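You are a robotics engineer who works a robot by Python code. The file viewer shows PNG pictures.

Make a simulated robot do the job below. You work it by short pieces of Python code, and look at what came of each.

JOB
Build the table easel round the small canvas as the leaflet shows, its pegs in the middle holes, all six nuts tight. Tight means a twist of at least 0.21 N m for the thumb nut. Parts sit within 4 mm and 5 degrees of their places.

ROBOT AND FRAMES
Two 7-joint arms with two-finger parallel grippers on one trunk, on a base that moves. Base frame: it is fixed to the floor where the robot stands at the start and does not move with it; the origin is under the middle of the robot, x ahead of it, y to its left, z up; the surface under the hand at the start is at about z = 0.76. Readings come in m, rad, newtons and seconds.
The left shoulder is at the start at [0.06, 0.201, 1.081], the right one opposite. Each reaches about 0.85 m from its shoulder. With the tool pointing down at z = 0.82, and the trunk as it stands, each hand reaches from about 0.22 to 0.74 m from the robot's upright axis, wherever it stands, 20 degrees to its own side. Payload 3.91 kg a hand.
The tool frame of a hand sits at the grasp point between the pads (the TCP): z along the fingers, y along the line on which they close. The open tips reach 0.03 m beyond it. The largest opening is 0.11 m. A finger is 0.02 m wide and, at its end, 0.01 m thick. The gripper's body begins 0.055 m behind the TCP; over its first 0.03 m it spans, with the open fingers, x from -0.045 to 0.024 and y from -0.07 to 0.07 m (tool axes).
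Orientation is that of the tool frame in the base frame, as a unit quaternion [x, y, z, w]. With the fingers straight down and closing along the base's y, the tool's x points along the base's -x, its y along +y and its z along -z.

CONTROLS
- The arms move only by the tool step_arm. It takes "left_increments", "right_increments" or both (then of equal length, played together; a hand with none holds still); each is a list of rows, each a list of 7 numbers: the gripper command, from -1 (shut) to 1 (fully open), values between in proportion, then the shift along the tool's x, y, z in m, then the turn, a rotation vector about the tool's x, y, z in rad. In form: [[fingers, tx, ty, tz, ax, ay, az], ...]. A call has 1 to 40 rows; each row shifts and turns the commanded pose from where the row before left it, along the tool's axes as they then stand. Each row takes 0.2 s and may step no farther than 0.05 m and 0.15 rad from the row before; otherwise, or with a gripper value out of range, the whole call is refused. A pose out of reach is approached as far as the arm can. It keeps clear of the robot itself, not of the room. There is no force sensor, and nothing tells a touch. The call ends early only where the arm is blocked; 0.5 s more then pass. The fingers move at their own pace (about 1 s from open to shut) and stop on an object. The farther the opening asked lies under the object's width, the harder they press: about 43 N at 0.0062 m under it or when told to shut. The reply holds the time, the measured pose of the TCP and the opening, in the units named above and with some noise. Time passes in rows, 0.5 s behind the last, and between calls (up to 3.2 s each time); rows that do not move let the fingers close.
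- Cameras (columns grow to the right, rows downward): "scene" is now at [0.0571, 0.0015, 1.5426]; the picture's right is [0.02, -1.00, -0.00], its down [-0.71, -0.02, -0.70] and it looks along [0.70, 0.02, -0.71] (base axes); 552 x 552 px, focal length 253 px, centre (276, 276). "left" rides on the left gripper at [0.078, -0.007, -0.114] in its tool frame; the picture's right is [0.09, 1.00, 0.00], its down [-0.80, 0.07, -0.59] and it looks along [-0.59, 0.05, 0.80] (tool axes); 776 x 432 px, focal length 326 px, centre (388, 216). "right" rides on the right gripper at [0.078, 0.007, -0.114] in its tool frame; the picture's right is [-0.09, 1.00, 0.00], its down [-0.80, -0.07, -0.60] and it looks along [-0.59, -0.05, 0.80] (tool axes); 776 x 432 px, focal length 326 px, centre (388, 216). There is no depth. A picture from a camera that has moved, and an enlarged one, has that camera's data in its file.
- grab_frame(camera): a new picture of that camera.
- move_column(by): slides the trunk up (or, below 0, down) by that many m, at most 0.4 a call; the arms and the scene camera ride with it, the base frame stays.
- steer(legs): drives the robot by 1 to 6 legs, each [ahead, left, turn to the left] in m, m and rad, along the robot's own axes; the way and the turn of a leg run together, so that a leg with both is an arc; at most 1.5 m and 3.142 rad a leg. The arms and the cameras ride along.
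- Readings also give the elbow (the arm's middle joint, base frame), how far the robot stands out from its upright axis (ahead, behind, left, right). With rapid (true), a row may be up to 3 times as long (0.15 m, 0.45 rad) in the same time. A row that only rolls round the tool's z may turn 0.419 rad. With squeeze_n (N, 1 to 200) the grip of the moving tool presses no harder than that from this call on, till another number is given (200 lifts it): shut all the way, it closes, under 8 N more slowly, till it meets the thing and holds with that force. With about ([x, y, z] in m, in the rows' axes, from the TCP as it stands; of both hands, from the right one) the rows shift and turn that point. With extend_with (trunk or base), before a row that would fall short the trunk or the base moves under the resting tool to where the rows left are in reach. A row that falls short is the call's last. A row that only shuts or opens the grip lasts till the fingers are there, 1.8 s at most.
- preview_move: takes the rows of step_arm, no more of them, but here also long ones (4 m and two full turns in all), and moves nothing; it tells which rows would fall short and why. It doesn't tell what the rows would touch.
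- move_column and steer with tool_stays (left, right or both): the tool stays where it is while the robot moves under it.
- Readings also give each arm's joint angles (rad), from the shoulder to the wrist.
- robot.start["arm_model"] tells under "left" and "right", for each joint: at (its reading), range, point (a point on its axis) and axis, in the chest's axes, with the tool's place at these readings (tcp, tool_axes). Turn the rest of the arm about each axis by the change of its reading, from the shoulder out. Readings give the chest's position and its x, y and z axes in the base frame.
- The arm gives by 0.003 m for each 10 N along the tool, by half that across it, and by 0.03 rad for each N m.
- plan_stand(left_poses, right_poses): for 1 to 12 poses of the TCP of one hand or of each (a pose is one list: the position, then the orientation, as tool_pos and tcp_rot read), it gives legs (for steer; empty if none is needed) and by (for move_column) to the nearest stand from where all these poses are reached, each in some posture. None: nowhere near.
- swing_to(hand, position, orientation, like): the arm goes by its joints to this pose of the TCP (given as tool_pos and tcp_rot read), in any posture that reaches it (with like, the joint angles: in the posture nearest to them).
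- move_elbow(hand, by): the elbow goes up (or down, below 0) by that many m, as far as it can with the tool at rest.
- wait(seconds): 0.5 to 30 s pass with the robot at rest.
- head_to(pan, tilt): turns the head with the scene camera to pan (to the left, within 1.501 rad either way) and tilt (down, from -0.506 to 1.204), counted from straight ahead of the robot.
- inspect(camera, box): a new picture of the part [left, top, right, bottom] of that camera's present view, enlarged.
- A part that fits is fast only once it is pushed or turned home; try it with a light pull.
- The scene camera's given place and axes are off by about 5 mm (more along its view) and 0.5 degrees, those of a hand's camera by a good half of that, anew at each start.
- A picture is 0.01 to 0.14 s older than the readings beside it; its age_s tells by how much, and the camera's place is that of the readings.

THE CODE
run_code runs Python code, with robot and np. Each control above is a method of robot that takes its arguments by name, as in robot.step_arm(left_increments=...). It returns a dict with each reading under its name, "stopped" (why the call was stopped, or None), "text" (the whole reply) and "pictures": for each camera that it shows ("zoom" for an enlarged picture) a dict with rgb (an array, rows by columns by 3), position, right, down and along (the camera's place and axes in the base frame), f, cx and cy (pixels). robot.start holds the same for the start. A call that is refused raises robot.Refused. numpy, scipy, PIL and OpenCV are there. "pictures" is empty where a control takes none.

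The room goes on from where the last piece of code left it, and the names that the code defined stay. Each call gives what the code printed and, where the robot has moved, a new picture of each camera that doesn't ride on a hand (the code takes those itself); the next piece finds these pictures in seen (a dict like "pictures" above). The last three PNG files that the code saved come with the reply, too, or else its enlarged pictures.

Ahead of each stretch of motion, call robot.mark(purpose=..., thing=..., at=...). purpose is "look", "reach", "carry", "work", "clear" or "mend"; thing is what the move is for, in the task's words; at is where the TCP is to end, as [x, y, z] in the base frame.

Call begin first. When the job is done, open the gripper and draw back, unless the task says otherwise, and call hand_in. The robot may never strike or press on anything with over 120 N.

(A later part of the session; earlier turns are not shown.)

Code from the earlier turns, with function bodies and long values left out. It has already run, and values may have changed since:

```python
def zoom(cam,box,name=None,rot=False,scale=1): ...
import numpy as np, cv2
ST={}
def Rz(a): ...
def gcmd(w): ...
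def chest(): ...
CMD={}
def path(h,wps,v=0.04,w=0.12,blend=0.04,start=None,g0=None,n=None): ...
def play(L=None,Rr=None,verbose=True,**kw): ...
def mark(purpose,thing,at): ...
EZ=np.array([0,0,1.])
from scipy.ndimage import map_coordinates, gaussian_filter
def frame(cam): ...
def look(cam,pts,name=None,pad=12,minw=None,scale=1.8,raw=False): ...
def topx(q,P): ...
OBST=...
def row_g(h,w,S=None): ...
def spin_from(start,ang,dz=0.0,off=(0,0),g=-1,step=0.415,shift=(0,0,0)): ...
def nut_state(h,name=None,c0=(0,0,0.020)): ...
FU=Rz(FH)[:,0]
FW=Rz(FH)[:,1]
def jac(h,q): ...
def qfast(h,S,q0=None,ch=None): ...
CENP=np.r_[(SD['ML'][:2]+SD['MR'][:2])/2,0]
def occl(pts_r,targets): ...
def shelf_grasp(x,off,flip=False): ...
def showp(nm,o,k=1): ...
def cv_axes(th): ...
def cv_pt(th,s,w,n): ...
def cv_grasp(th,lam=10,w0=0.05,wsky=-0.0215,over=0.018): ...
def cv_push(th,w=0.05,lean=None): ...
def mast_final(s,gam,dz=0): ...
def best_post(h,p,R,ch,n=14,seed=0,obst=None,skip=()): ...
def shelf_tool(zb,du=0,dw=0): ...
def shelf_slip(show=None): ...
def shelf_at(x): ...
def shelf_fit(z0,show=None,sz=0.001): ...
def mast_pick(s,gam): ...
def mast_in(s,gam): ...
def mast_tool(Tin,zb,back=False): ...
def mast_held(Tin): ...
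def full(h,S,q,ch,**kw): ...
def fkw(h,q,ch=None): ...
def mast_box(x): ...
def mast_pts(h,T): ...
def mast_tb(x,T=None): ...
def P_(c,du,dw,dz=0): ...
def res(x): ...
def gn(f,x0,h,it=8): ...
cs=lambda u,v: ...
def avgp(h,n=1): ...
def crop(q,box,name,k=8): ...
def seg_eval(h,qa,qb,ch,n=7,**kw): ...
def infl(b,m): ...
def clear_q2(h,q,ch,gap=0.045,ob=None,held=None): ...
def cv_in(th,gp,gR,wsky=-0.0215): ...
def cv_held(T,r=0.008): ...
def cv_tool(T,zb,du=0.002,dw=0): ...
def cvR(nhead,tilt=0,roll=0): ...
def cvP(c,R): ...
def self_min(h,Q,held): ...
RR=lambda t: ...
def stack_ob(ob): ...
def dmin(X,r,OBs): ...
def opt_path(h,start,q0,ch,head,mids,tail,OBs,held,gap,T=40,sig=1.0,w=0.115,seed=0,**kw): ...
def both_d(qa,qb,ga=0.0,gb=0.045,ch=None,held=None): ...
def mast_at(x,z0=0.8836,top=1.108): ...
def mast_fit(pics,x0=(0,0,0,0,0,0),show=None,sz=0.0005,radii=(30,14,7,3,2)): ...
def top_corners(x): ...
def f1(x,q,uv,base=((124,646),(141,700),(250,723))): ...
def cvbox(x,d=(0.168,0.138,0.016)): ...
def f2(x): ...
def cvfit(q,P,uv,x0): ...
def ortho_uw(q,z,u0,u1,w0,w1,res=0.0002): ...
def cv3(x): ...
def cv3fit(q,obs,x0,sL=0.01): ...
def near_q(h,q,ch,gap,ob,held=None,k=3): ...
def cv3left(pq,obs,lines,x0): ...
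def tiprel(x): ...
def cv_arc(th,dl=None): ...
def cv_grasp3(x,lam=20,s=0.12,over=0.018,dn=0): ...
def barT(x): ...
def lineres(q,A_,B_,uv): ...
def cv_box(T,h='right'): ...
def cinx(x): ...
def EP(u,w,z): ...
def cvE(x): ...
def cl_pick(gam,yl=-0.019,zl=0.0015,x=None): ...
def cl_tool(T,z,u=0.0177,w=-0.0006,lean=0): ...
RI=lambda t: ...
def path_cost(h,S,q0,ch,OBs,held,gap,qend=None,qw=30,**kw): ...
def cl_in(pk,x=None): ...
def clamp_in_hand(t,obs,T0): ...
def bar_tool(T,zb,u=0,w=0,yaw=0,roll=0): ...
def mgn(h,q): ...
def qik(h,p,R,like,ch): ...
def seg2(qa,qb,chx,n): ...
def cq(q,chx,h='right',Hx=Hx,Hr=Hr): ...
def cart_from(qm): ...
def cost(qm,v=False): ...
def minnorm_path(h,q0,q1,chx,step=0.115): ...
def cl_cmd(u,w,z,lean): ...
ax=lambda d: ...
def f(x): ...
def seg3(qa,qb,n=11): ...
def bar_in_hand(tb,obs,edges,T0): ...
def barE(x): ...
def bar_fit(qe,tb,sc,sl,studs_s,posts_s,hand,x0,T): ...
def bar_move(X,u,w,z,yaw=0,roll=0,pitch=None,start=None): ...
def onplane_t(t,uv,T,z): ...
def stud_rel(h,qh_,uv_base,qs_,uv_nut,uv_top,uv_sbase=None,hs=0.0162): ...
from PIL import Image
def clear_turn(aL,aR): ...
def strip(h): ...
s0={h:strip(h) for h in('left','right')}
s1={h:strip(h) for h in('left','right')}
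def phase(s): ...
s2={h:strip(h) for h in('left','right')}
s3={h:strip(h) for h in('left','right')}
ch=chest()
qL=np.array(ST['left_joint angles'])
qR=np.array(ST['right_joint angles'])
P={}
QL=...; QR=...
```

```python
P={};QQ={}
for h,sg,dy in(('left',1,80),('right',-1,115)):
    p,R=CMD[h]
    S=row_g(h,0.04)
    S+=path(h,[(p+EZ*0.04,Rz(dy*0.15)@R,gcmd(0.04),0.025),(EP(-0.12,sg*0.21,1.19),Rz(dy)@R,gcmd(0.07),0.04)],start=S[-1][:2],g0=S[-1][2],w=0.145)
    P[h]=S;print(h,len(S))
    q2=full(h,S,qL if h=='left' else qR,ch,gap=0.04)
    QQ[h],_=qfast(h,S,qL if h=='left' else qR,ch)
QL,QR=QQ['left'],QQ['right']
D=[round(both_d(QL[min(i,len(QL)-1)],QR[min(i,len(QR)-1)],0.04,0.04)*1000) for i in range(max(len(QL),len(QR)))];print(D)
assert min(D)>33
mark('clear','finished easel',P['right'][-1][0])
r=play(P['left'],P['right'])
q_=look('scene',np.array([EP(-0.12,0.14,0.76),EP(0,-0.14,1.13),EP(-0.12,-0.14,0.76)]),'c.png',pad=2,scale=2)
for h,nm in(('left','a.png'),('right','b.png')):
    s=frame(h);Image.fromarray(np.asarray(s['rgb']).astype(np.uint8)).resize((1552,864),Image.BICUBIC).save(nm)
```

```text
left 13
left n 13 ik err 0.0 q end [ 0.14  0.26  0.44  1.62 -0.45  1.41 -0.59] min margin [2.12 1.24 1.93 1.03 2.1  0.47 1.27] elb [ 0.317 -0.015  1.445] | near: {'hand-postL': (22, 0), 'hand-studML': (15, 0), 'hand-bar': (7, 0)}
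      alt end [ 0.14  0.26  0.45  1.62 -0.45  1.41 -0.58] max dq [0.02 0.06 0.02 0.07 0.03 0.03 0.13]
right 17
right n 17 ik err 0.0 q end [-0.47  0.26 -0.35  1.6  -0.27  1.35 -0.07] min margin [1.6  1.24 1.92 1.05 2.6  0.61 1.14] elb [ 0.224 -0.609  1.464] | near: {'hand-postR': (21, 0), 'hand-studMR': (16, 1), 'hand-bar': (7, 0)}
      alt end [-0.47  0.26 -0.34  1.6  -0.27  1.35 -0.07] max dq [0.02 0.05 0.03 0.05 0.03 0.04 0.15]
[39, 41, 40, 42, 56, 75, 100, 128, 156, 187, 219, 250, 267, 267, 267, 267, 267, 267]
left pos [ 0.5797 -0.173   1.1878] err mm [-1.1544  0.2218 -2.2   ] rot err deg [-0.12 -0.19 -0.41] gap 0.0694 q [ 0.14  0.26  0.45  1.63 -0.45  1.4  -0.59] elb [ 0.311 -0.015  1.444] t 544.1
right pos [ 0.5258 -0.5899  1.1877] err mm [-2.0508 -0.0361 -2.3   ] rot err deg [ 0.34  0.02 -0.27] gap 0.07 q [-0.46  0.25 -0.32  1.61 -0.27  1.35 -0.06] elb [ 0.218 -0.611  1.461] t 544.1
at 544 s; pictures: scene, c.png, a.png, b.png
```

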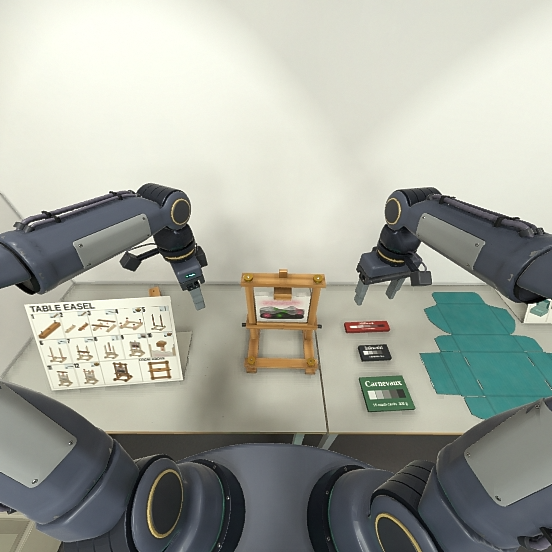

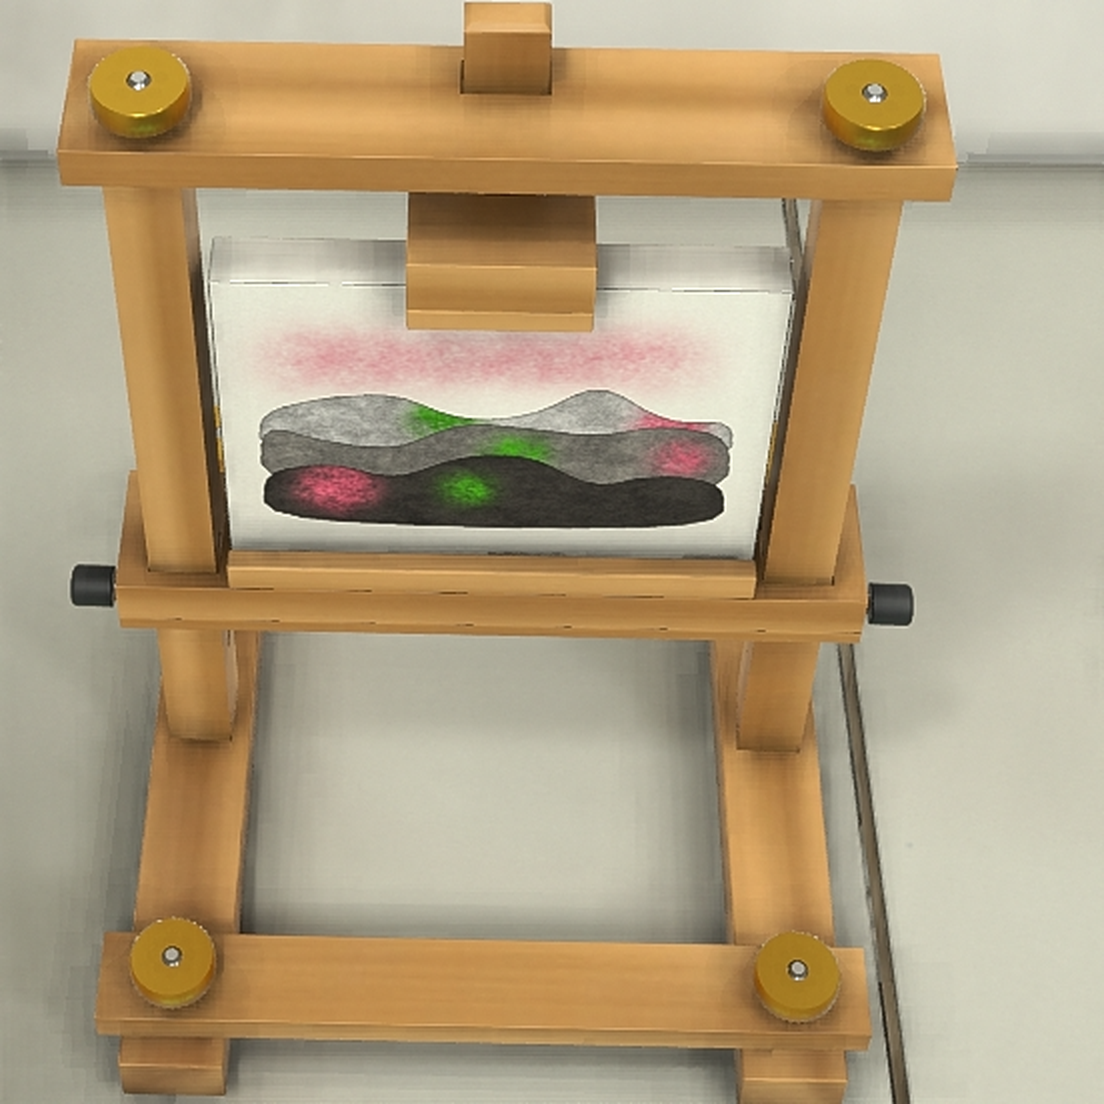

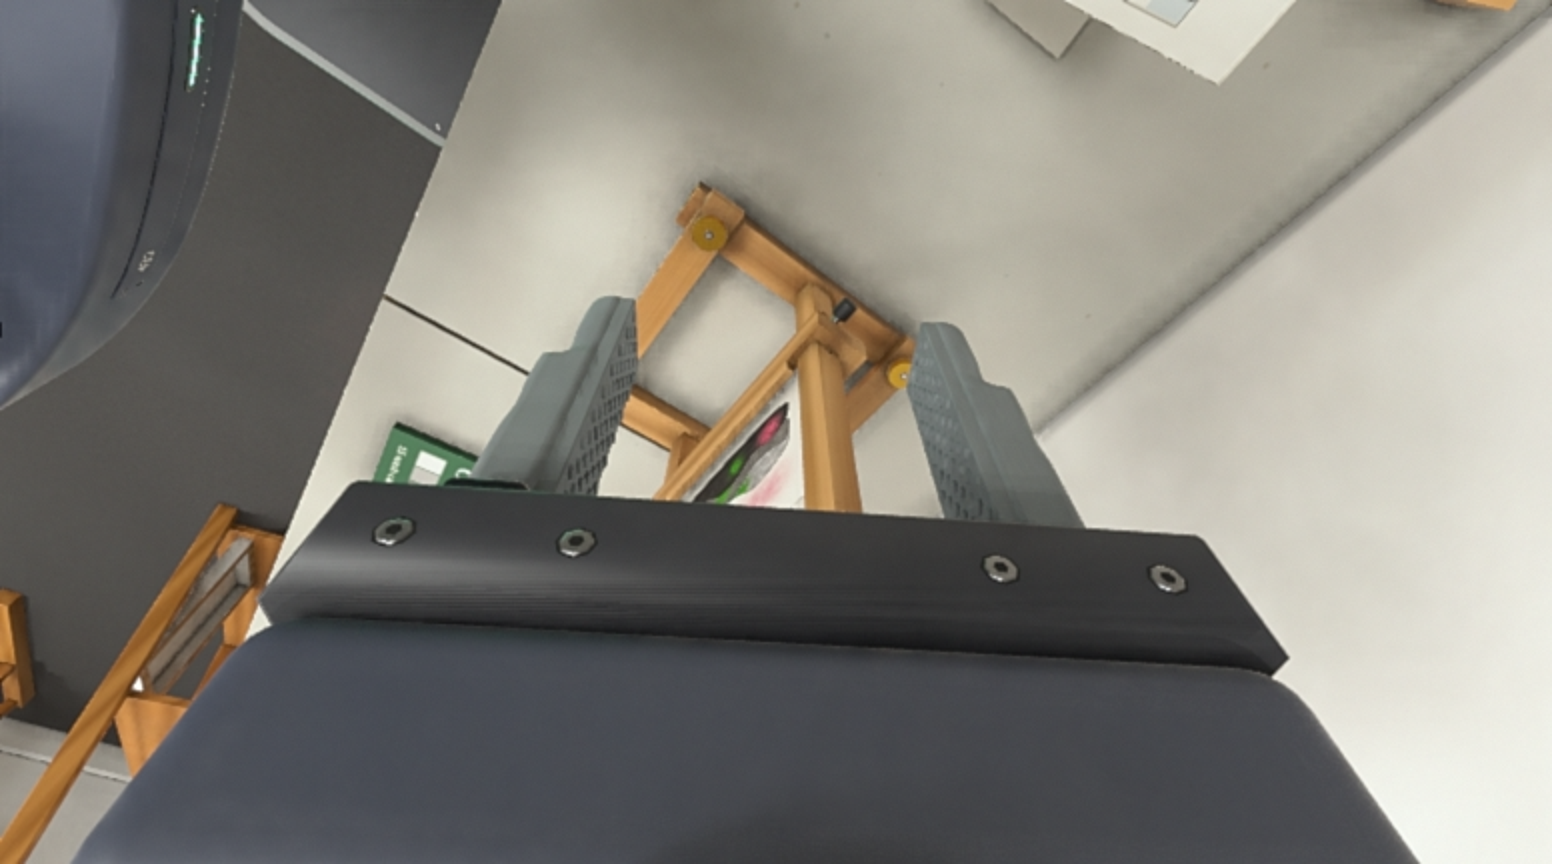

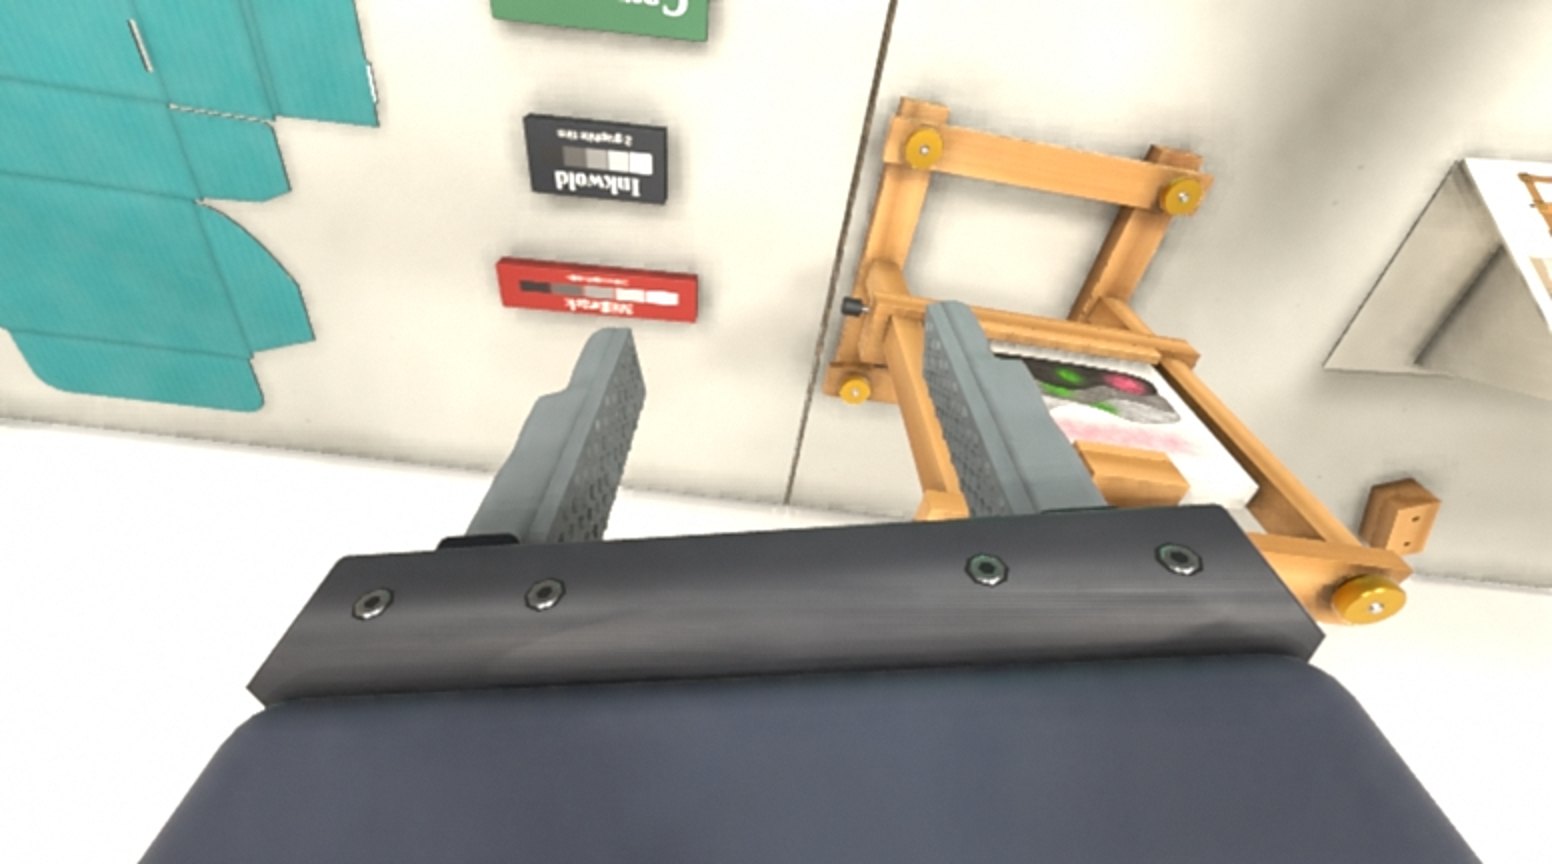

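```python
z=zoom('scene',[112,325,188,392],'a.png',scale=2)
z=zoom('scene',[36,335,126,392],'b.png',scale=2.4)
z=zoom('scene',[28,295,178,345],'c.png',scale=2.8)
```

```text
at 544 s; pictures: a.png, b.png, c.png
```

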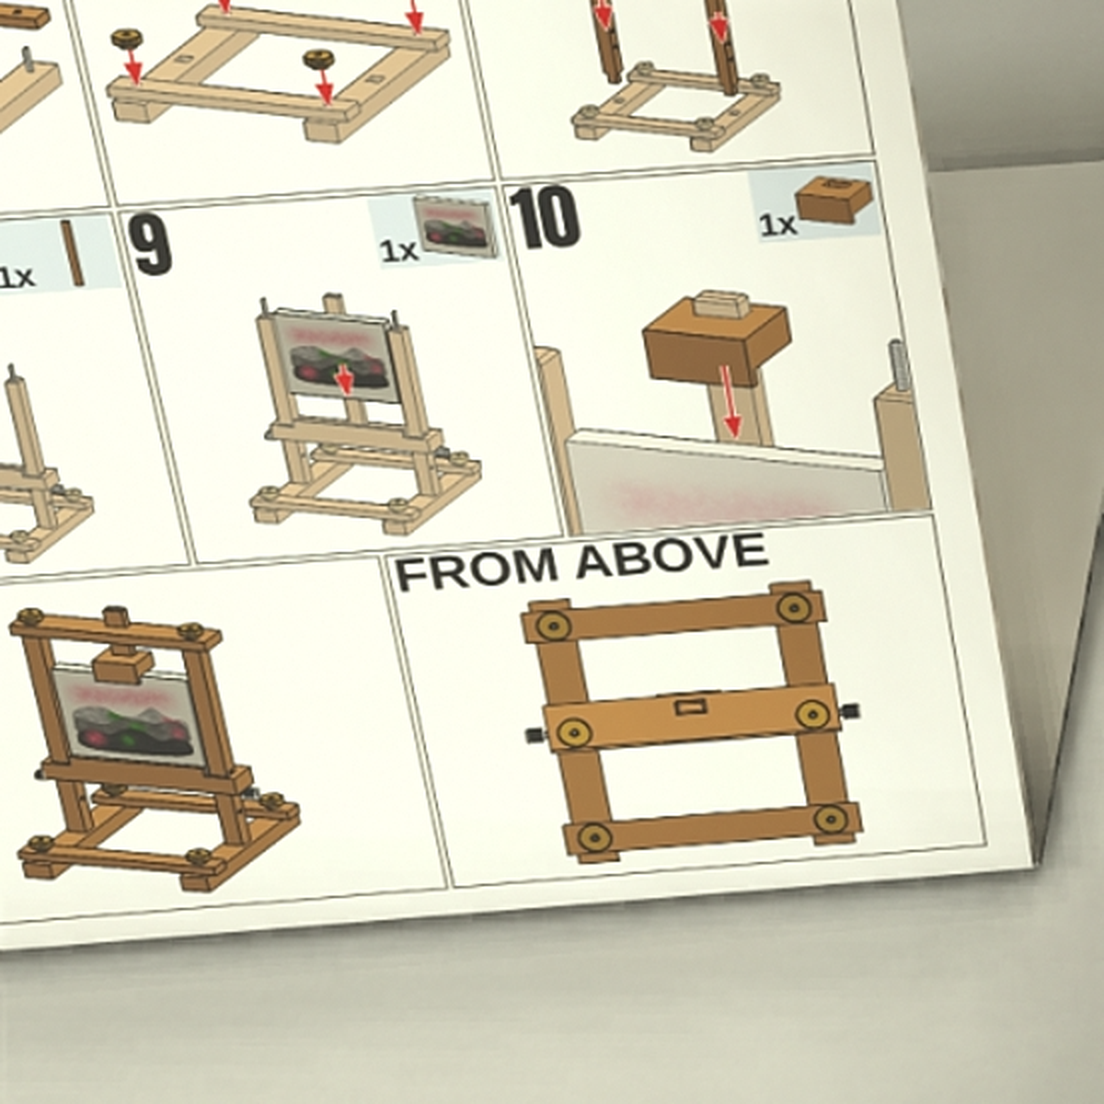

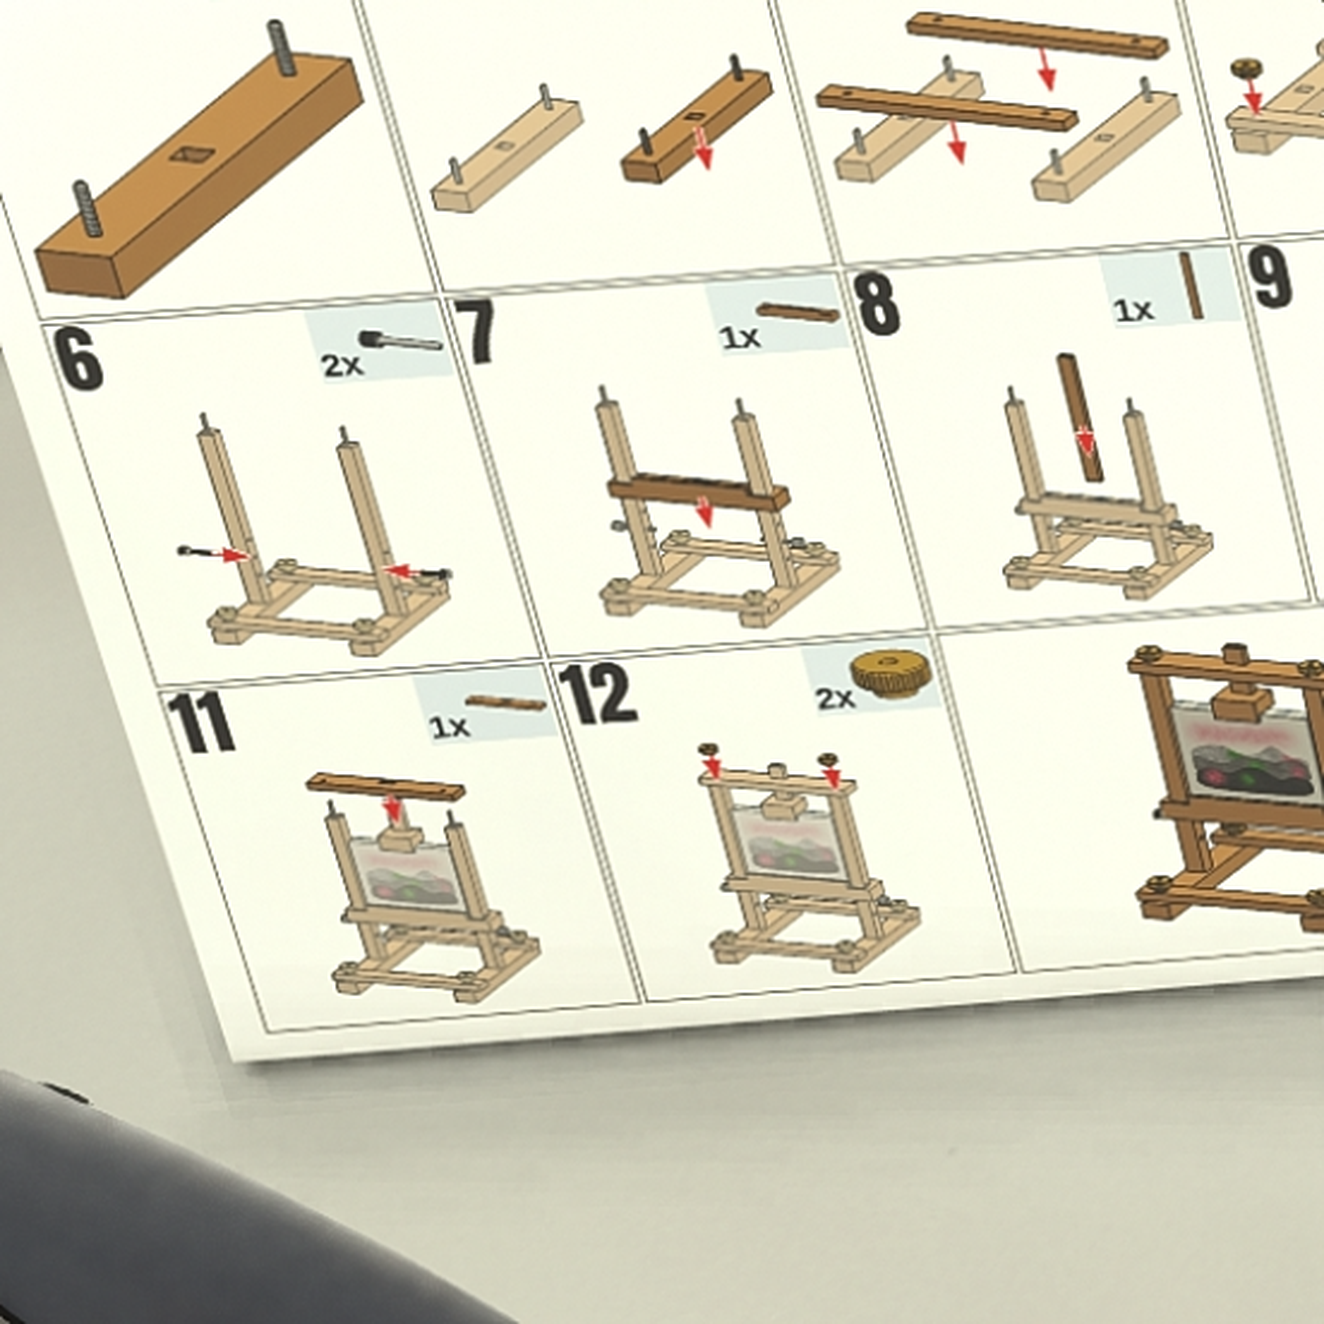

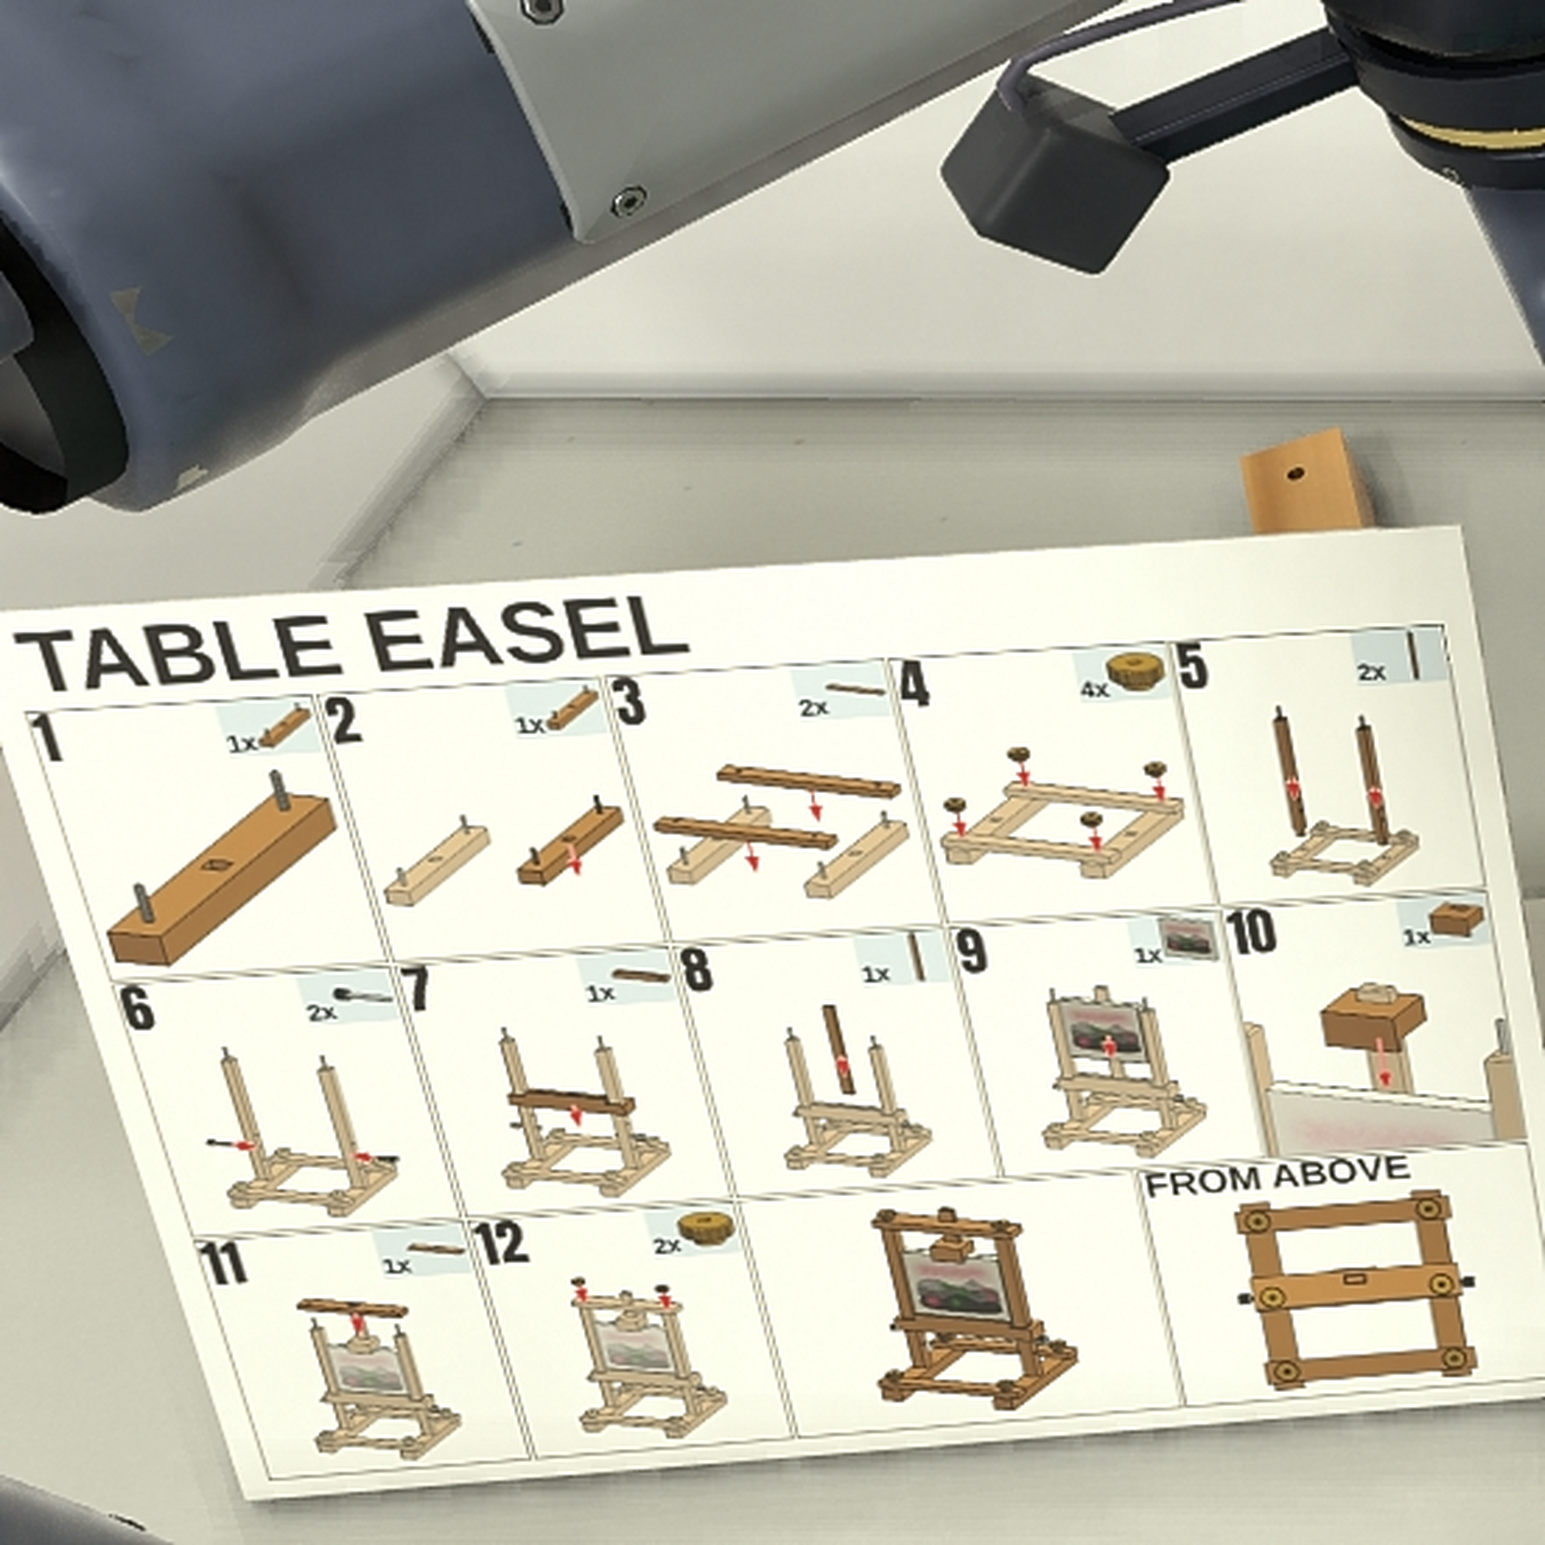

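```python
for k in('pegML','pegMR','canvas','clampE','shelf2','mast','bar','postL'):
    print(k,[np.round(np.array(x),4).tolist() for x in OBST[k]] )
q_=look('scene',np.array([EP(-0.12,0.14,0.76),EP(0,-0.14,1.13),EP(-0.12,-0.14,0.76)]),'c.png',pad=2,scale=2)
def ray(q,uv,fix):
    # fix: ('z',val) or ('u',val); returns u,w,z
    def P(x):
        return EP(x[0],x[1],fix[1]) if fix[0]=='z' else EP(fix[1],x[0],x[1])
    x=gn(lambda x:np.ravel(topx(q,P(x)))-np.array(uv),[0,0] if fix[0]=='z' else [0,0.95],1e-3);p=P(x)
    return np.round(np.array([(p-CENP)@FU,(p-CENP)@FW,p[2]])*1000,1)
for nm,uv,fx in(('top stud L',(138,78),('z',1.1025)),('top stud R',(875,91),('z',1.1025)),('peg L out',(72,584),('u',0)),('peg L in',(113,585),('u',0)),('peg R in',(871,604),('u',0)),('peg R out',(913,605),('u',0)),
   ('canvas TL',(210,281),('u',-0.008)),('canvas TR',(794,292),('u',-0.008)),('postL foot l',(175,738),('u',-0.011)),('postL foot r',(231,739),('u',-0.011)),('postR foot l',(739,750),('u',-0.011)),('postR foot r',(801,751),('u',-0.011)),
   ('front stud L',(171,955),('z',0.812)),('front stud R',(798,968),('z',0.812))):
    print(nm,ray(q_,uv,fx))
look('left',np.array([EP(0,0.15,0.88),EP(0,0.09,0.92),EP(-0.03,0.1,0.85)]),'a.png',pad=10)
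look('right',np.array([EP(0,-0.15,0.88),EP(0,-0.09,0.92),EP(-0.03,-0.1,0.85)]),'b.png',pad=10);
```

```text
pegML [[0.6871, -0.2887, 0.858], [[0.992, 0.1262, 0.0], [-0.1262, 0.992, -0.0], [-0.0, 0.0, 1.0]], [0.004, 0.0315, 0.004]]
pegMR [[0.6597, -0.5047, 0.858], [[0.992, 0.1262, 0.0], [-0.1262, 0.992, -0.0], [-0.0, 0.0, 1.0]], [0.004, 0.0315, 0.004]]
canvas [[0.6754, -0.3969, 0.953], [[0.992, 0.1262, 0.0], [-0.1262, 0.992, -0.0], [-0.0, 0.0, 1.0]], [0.008, 0.084, 0.0693]]
clampE [[0.6803, -0.3976, 1.028], [[0.992, 0.1262, 0.0], [-0.1262, 0.992, -0.0], [-0.0, 0.0, 1.0]], [0.024, 0.027, 0.014]]
shelf2 [[0.6734, -0.3967, 0.877], [[0.992, 0.1262, 0.0], [-0.1262, 0.992, -0.0], [-0.0, 0.0, 1.0]], [0.028, 0.122, 0.017]]
mast [[0.6903, -0.3988, 0.989], [[0.992, 0.1262, 0.0], [-0.1262, 0.992, -0.0], [-0.0, 0.0, 1.0]], [0.0055, 0.012, 0.1225]]
bar [[0.6803, -0.3976, 1.0789], [[0.992, 0.1262, 0.0], [-0.1262, 0.992, -0.0], [-0.0, 0.0, 1.0]], [0.022, 0.122, 0.0064]]
postL [[0.686, -0.2971, 0.9262], [[0.992, 0.1262, 0.0], [-0.1262, 0.992, -0.0], [-0.0, 0.0, 1.0]], [0.011, 0.011, 0.1462]]
top stud L [   0.8   99.4 1102.5]
top stud R [  -0.1  -99.4 1102.5]
peg L out [ -0.  139.9 861. ]
peg L in [ -0.  126.2 860.8]
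peg R in [   0.  -127.7  856.9]
peg R out [  -0.  -141.8  856.7]
canvas TL [  -8.    83.5 1028.5]
canvas TR [  -8.   -84.4 1027.6]
postL foot l [-11.  109.7 782.3]
postL foot r [-11.   89.9 782.2]
postR foot l [-11.  -89.3 780.7]
postR foot r [ -11.  -111.2  780.7]
front stud L [-106.6  100.8  812. ]
front stud R [-107.2  -99.3  812. ]
at 544 s; pictures: c.png, a.png, b.png
```

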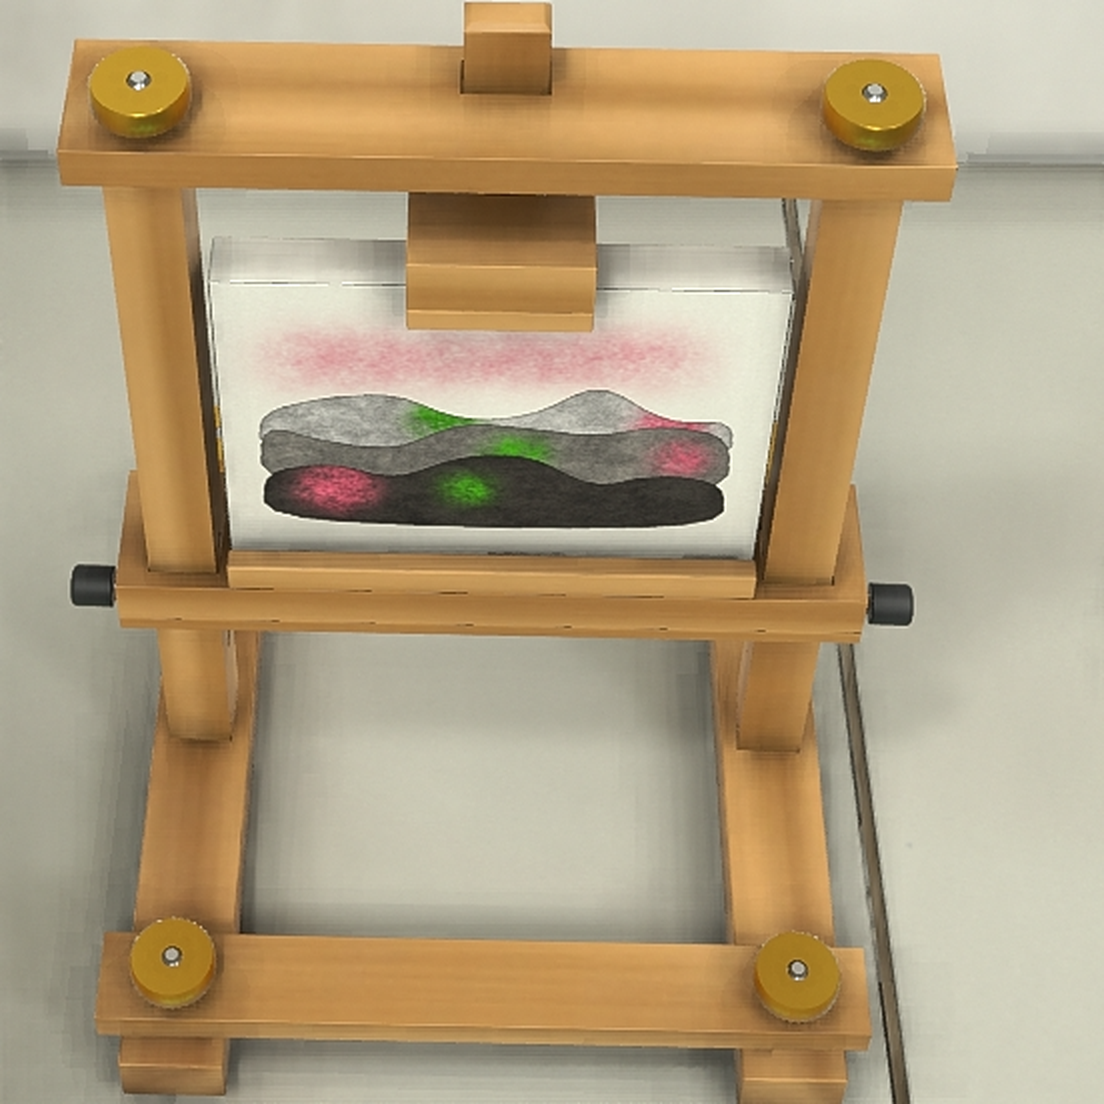

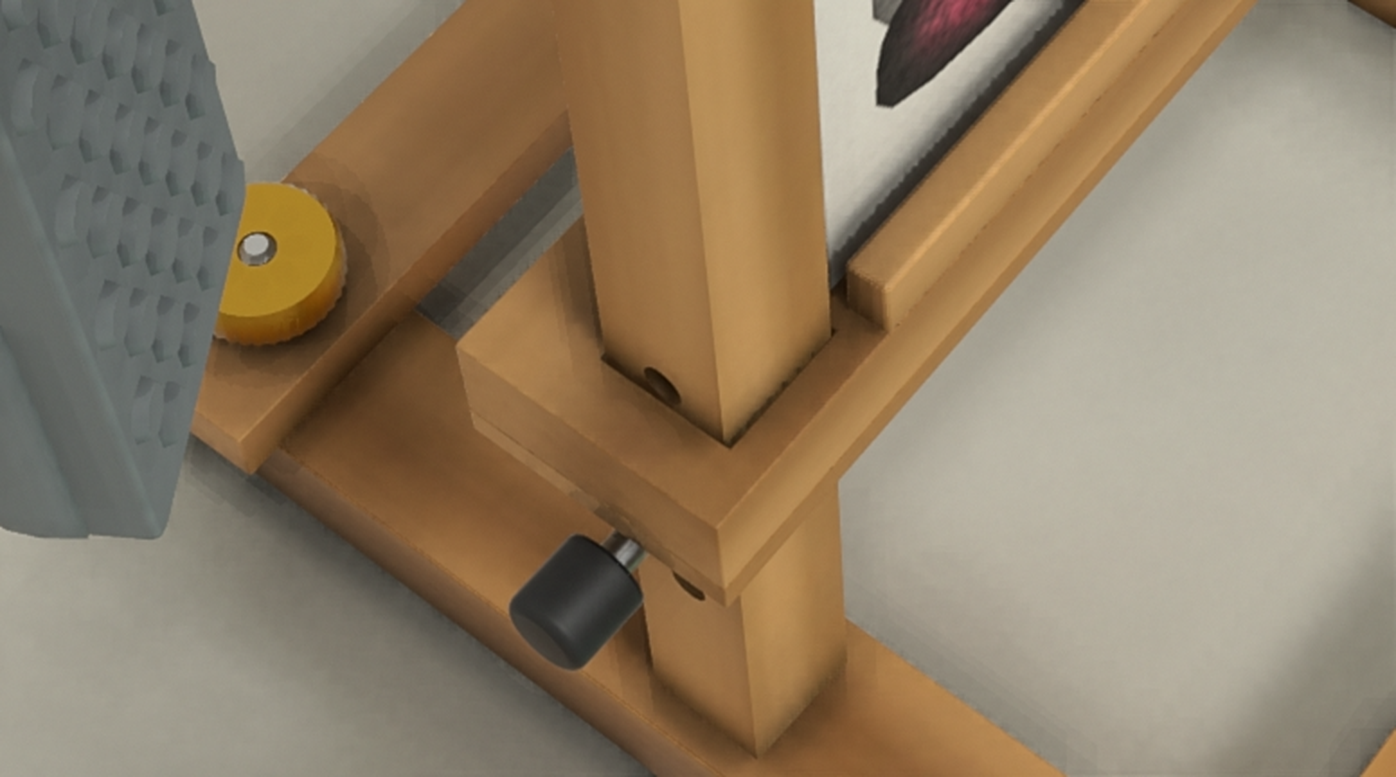

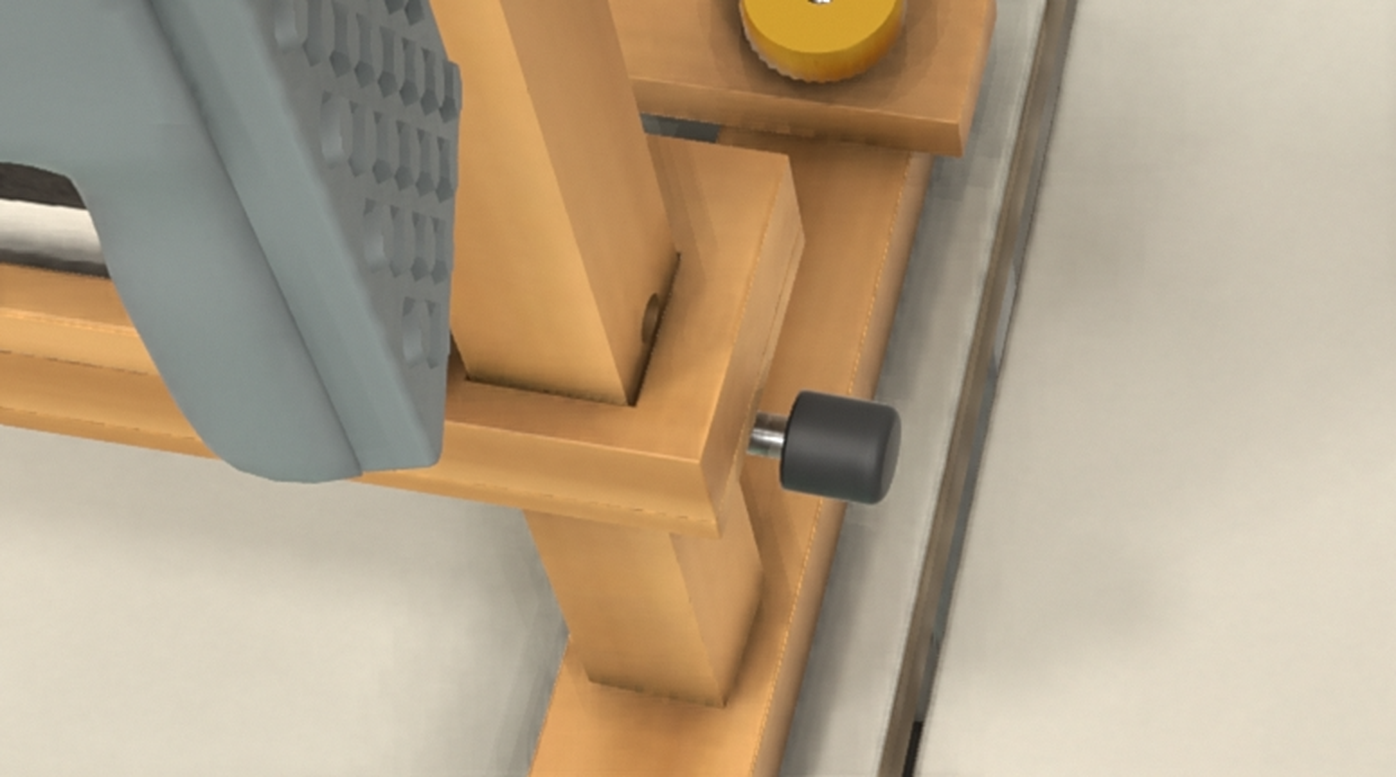

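```python
qa=look('right',np.array([EP(-0.02,0.1,1.0),EP(0,-0.03,1.04),EP(0,0.1,1.08),EP(-0.02,0.05,0.95)]),'a.png',pad=6)
qb=look('right',np.array([EP(-0.03,0.12,0.87),EP(0,0.0,0.9),EP(0,0.1,0.93)]),'b.png',pad=6)
qc=look('scene',np.array([EP(-0.02,0.1,0.98),EP(0,-0.04,1.11)]),'c.png',pad=2,scale=2)
for nm,p in (('canvas TL front',EP(-0.006,0.084,1.0223)),('canvas TL back',EP(0.010,0.084,1.0223)),('clamp front top L',EP(-0.017,0.027,1.042)),('clamp lip bottom L',EP(-0.017,0.027,1.014))):
    print(nm,topx(qa,p),topx(qc,p))
```

```text
canvas TL front [524.6 372.3] [323.8 606.5]
canvas TL back [585.2 296.5] [328.5 558.8]
clamp front top L [763.7 388.2] [546.7 592.7]
clamp lip bottom L [859.  509.8] [547.2 664.4]
at 544 s; pictures: a.png, b.png, c.png
```

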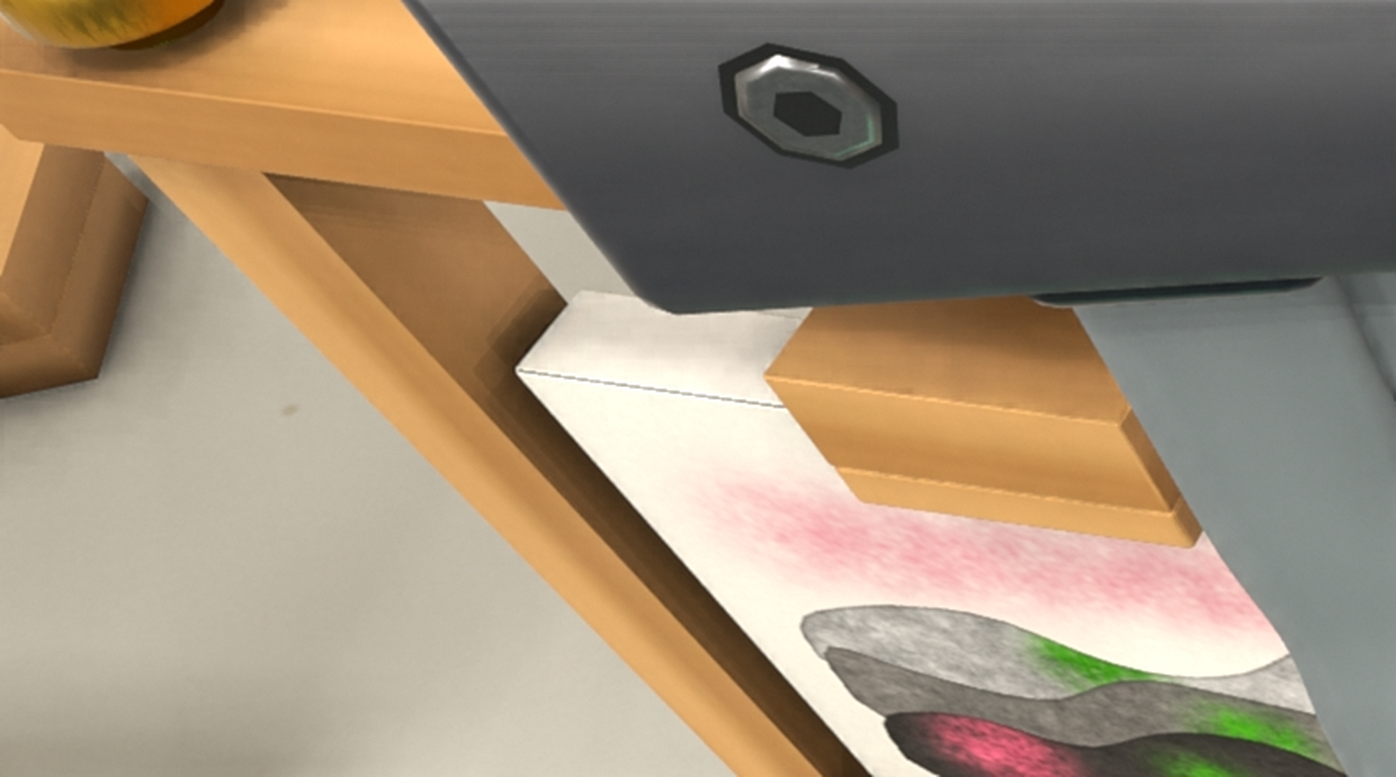

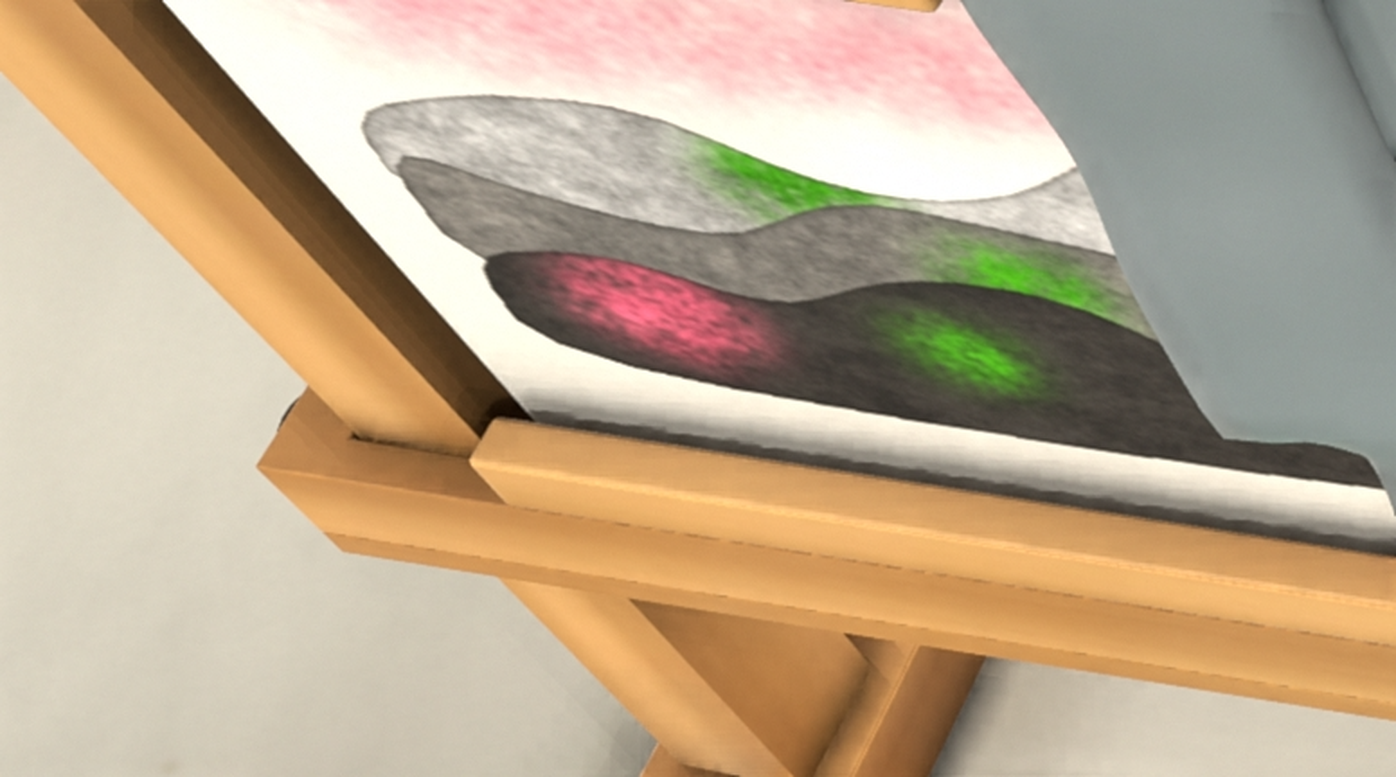

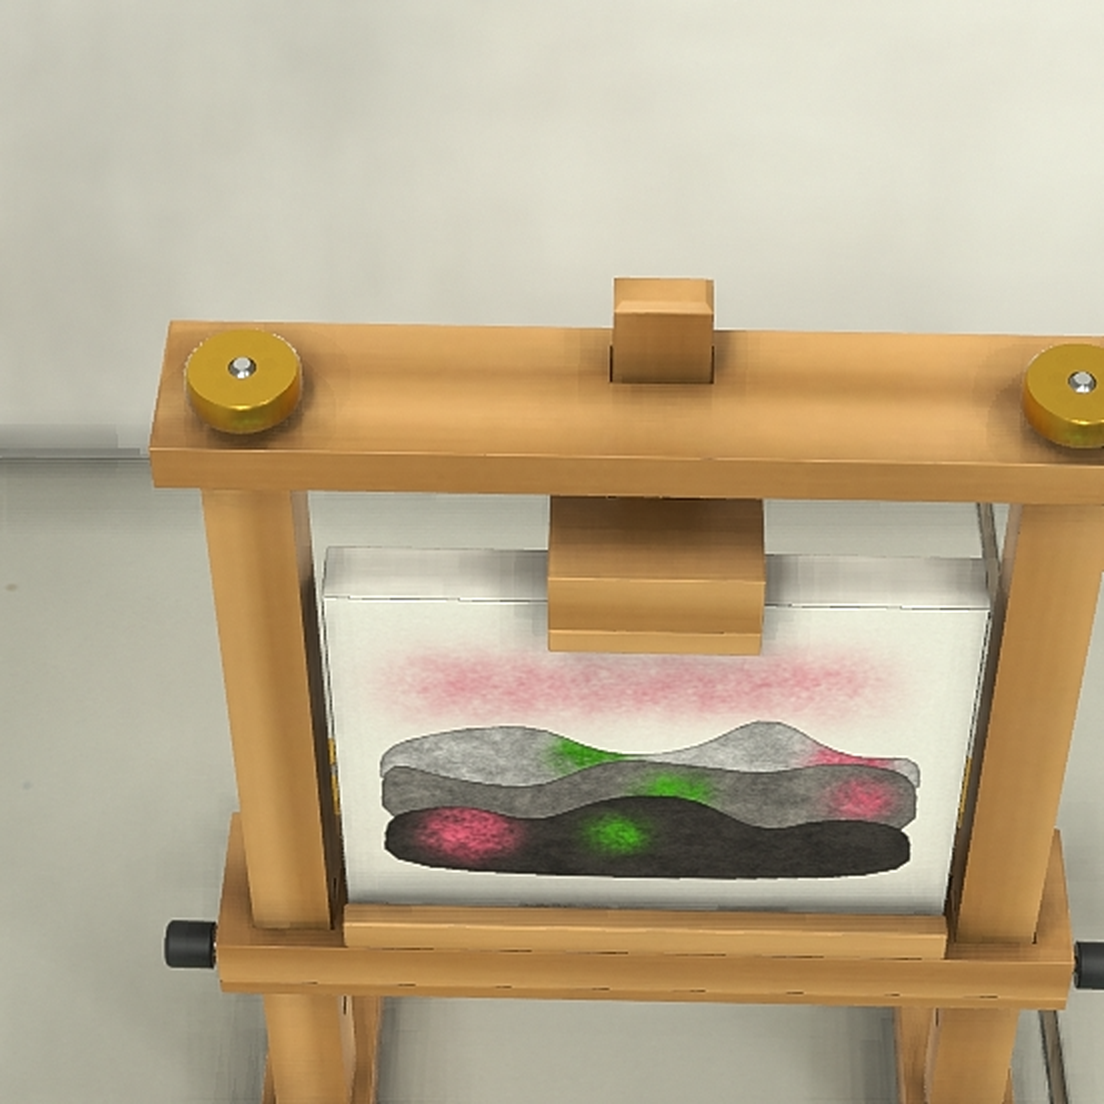

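Request:
hand_in()

```text
Handed in.
```

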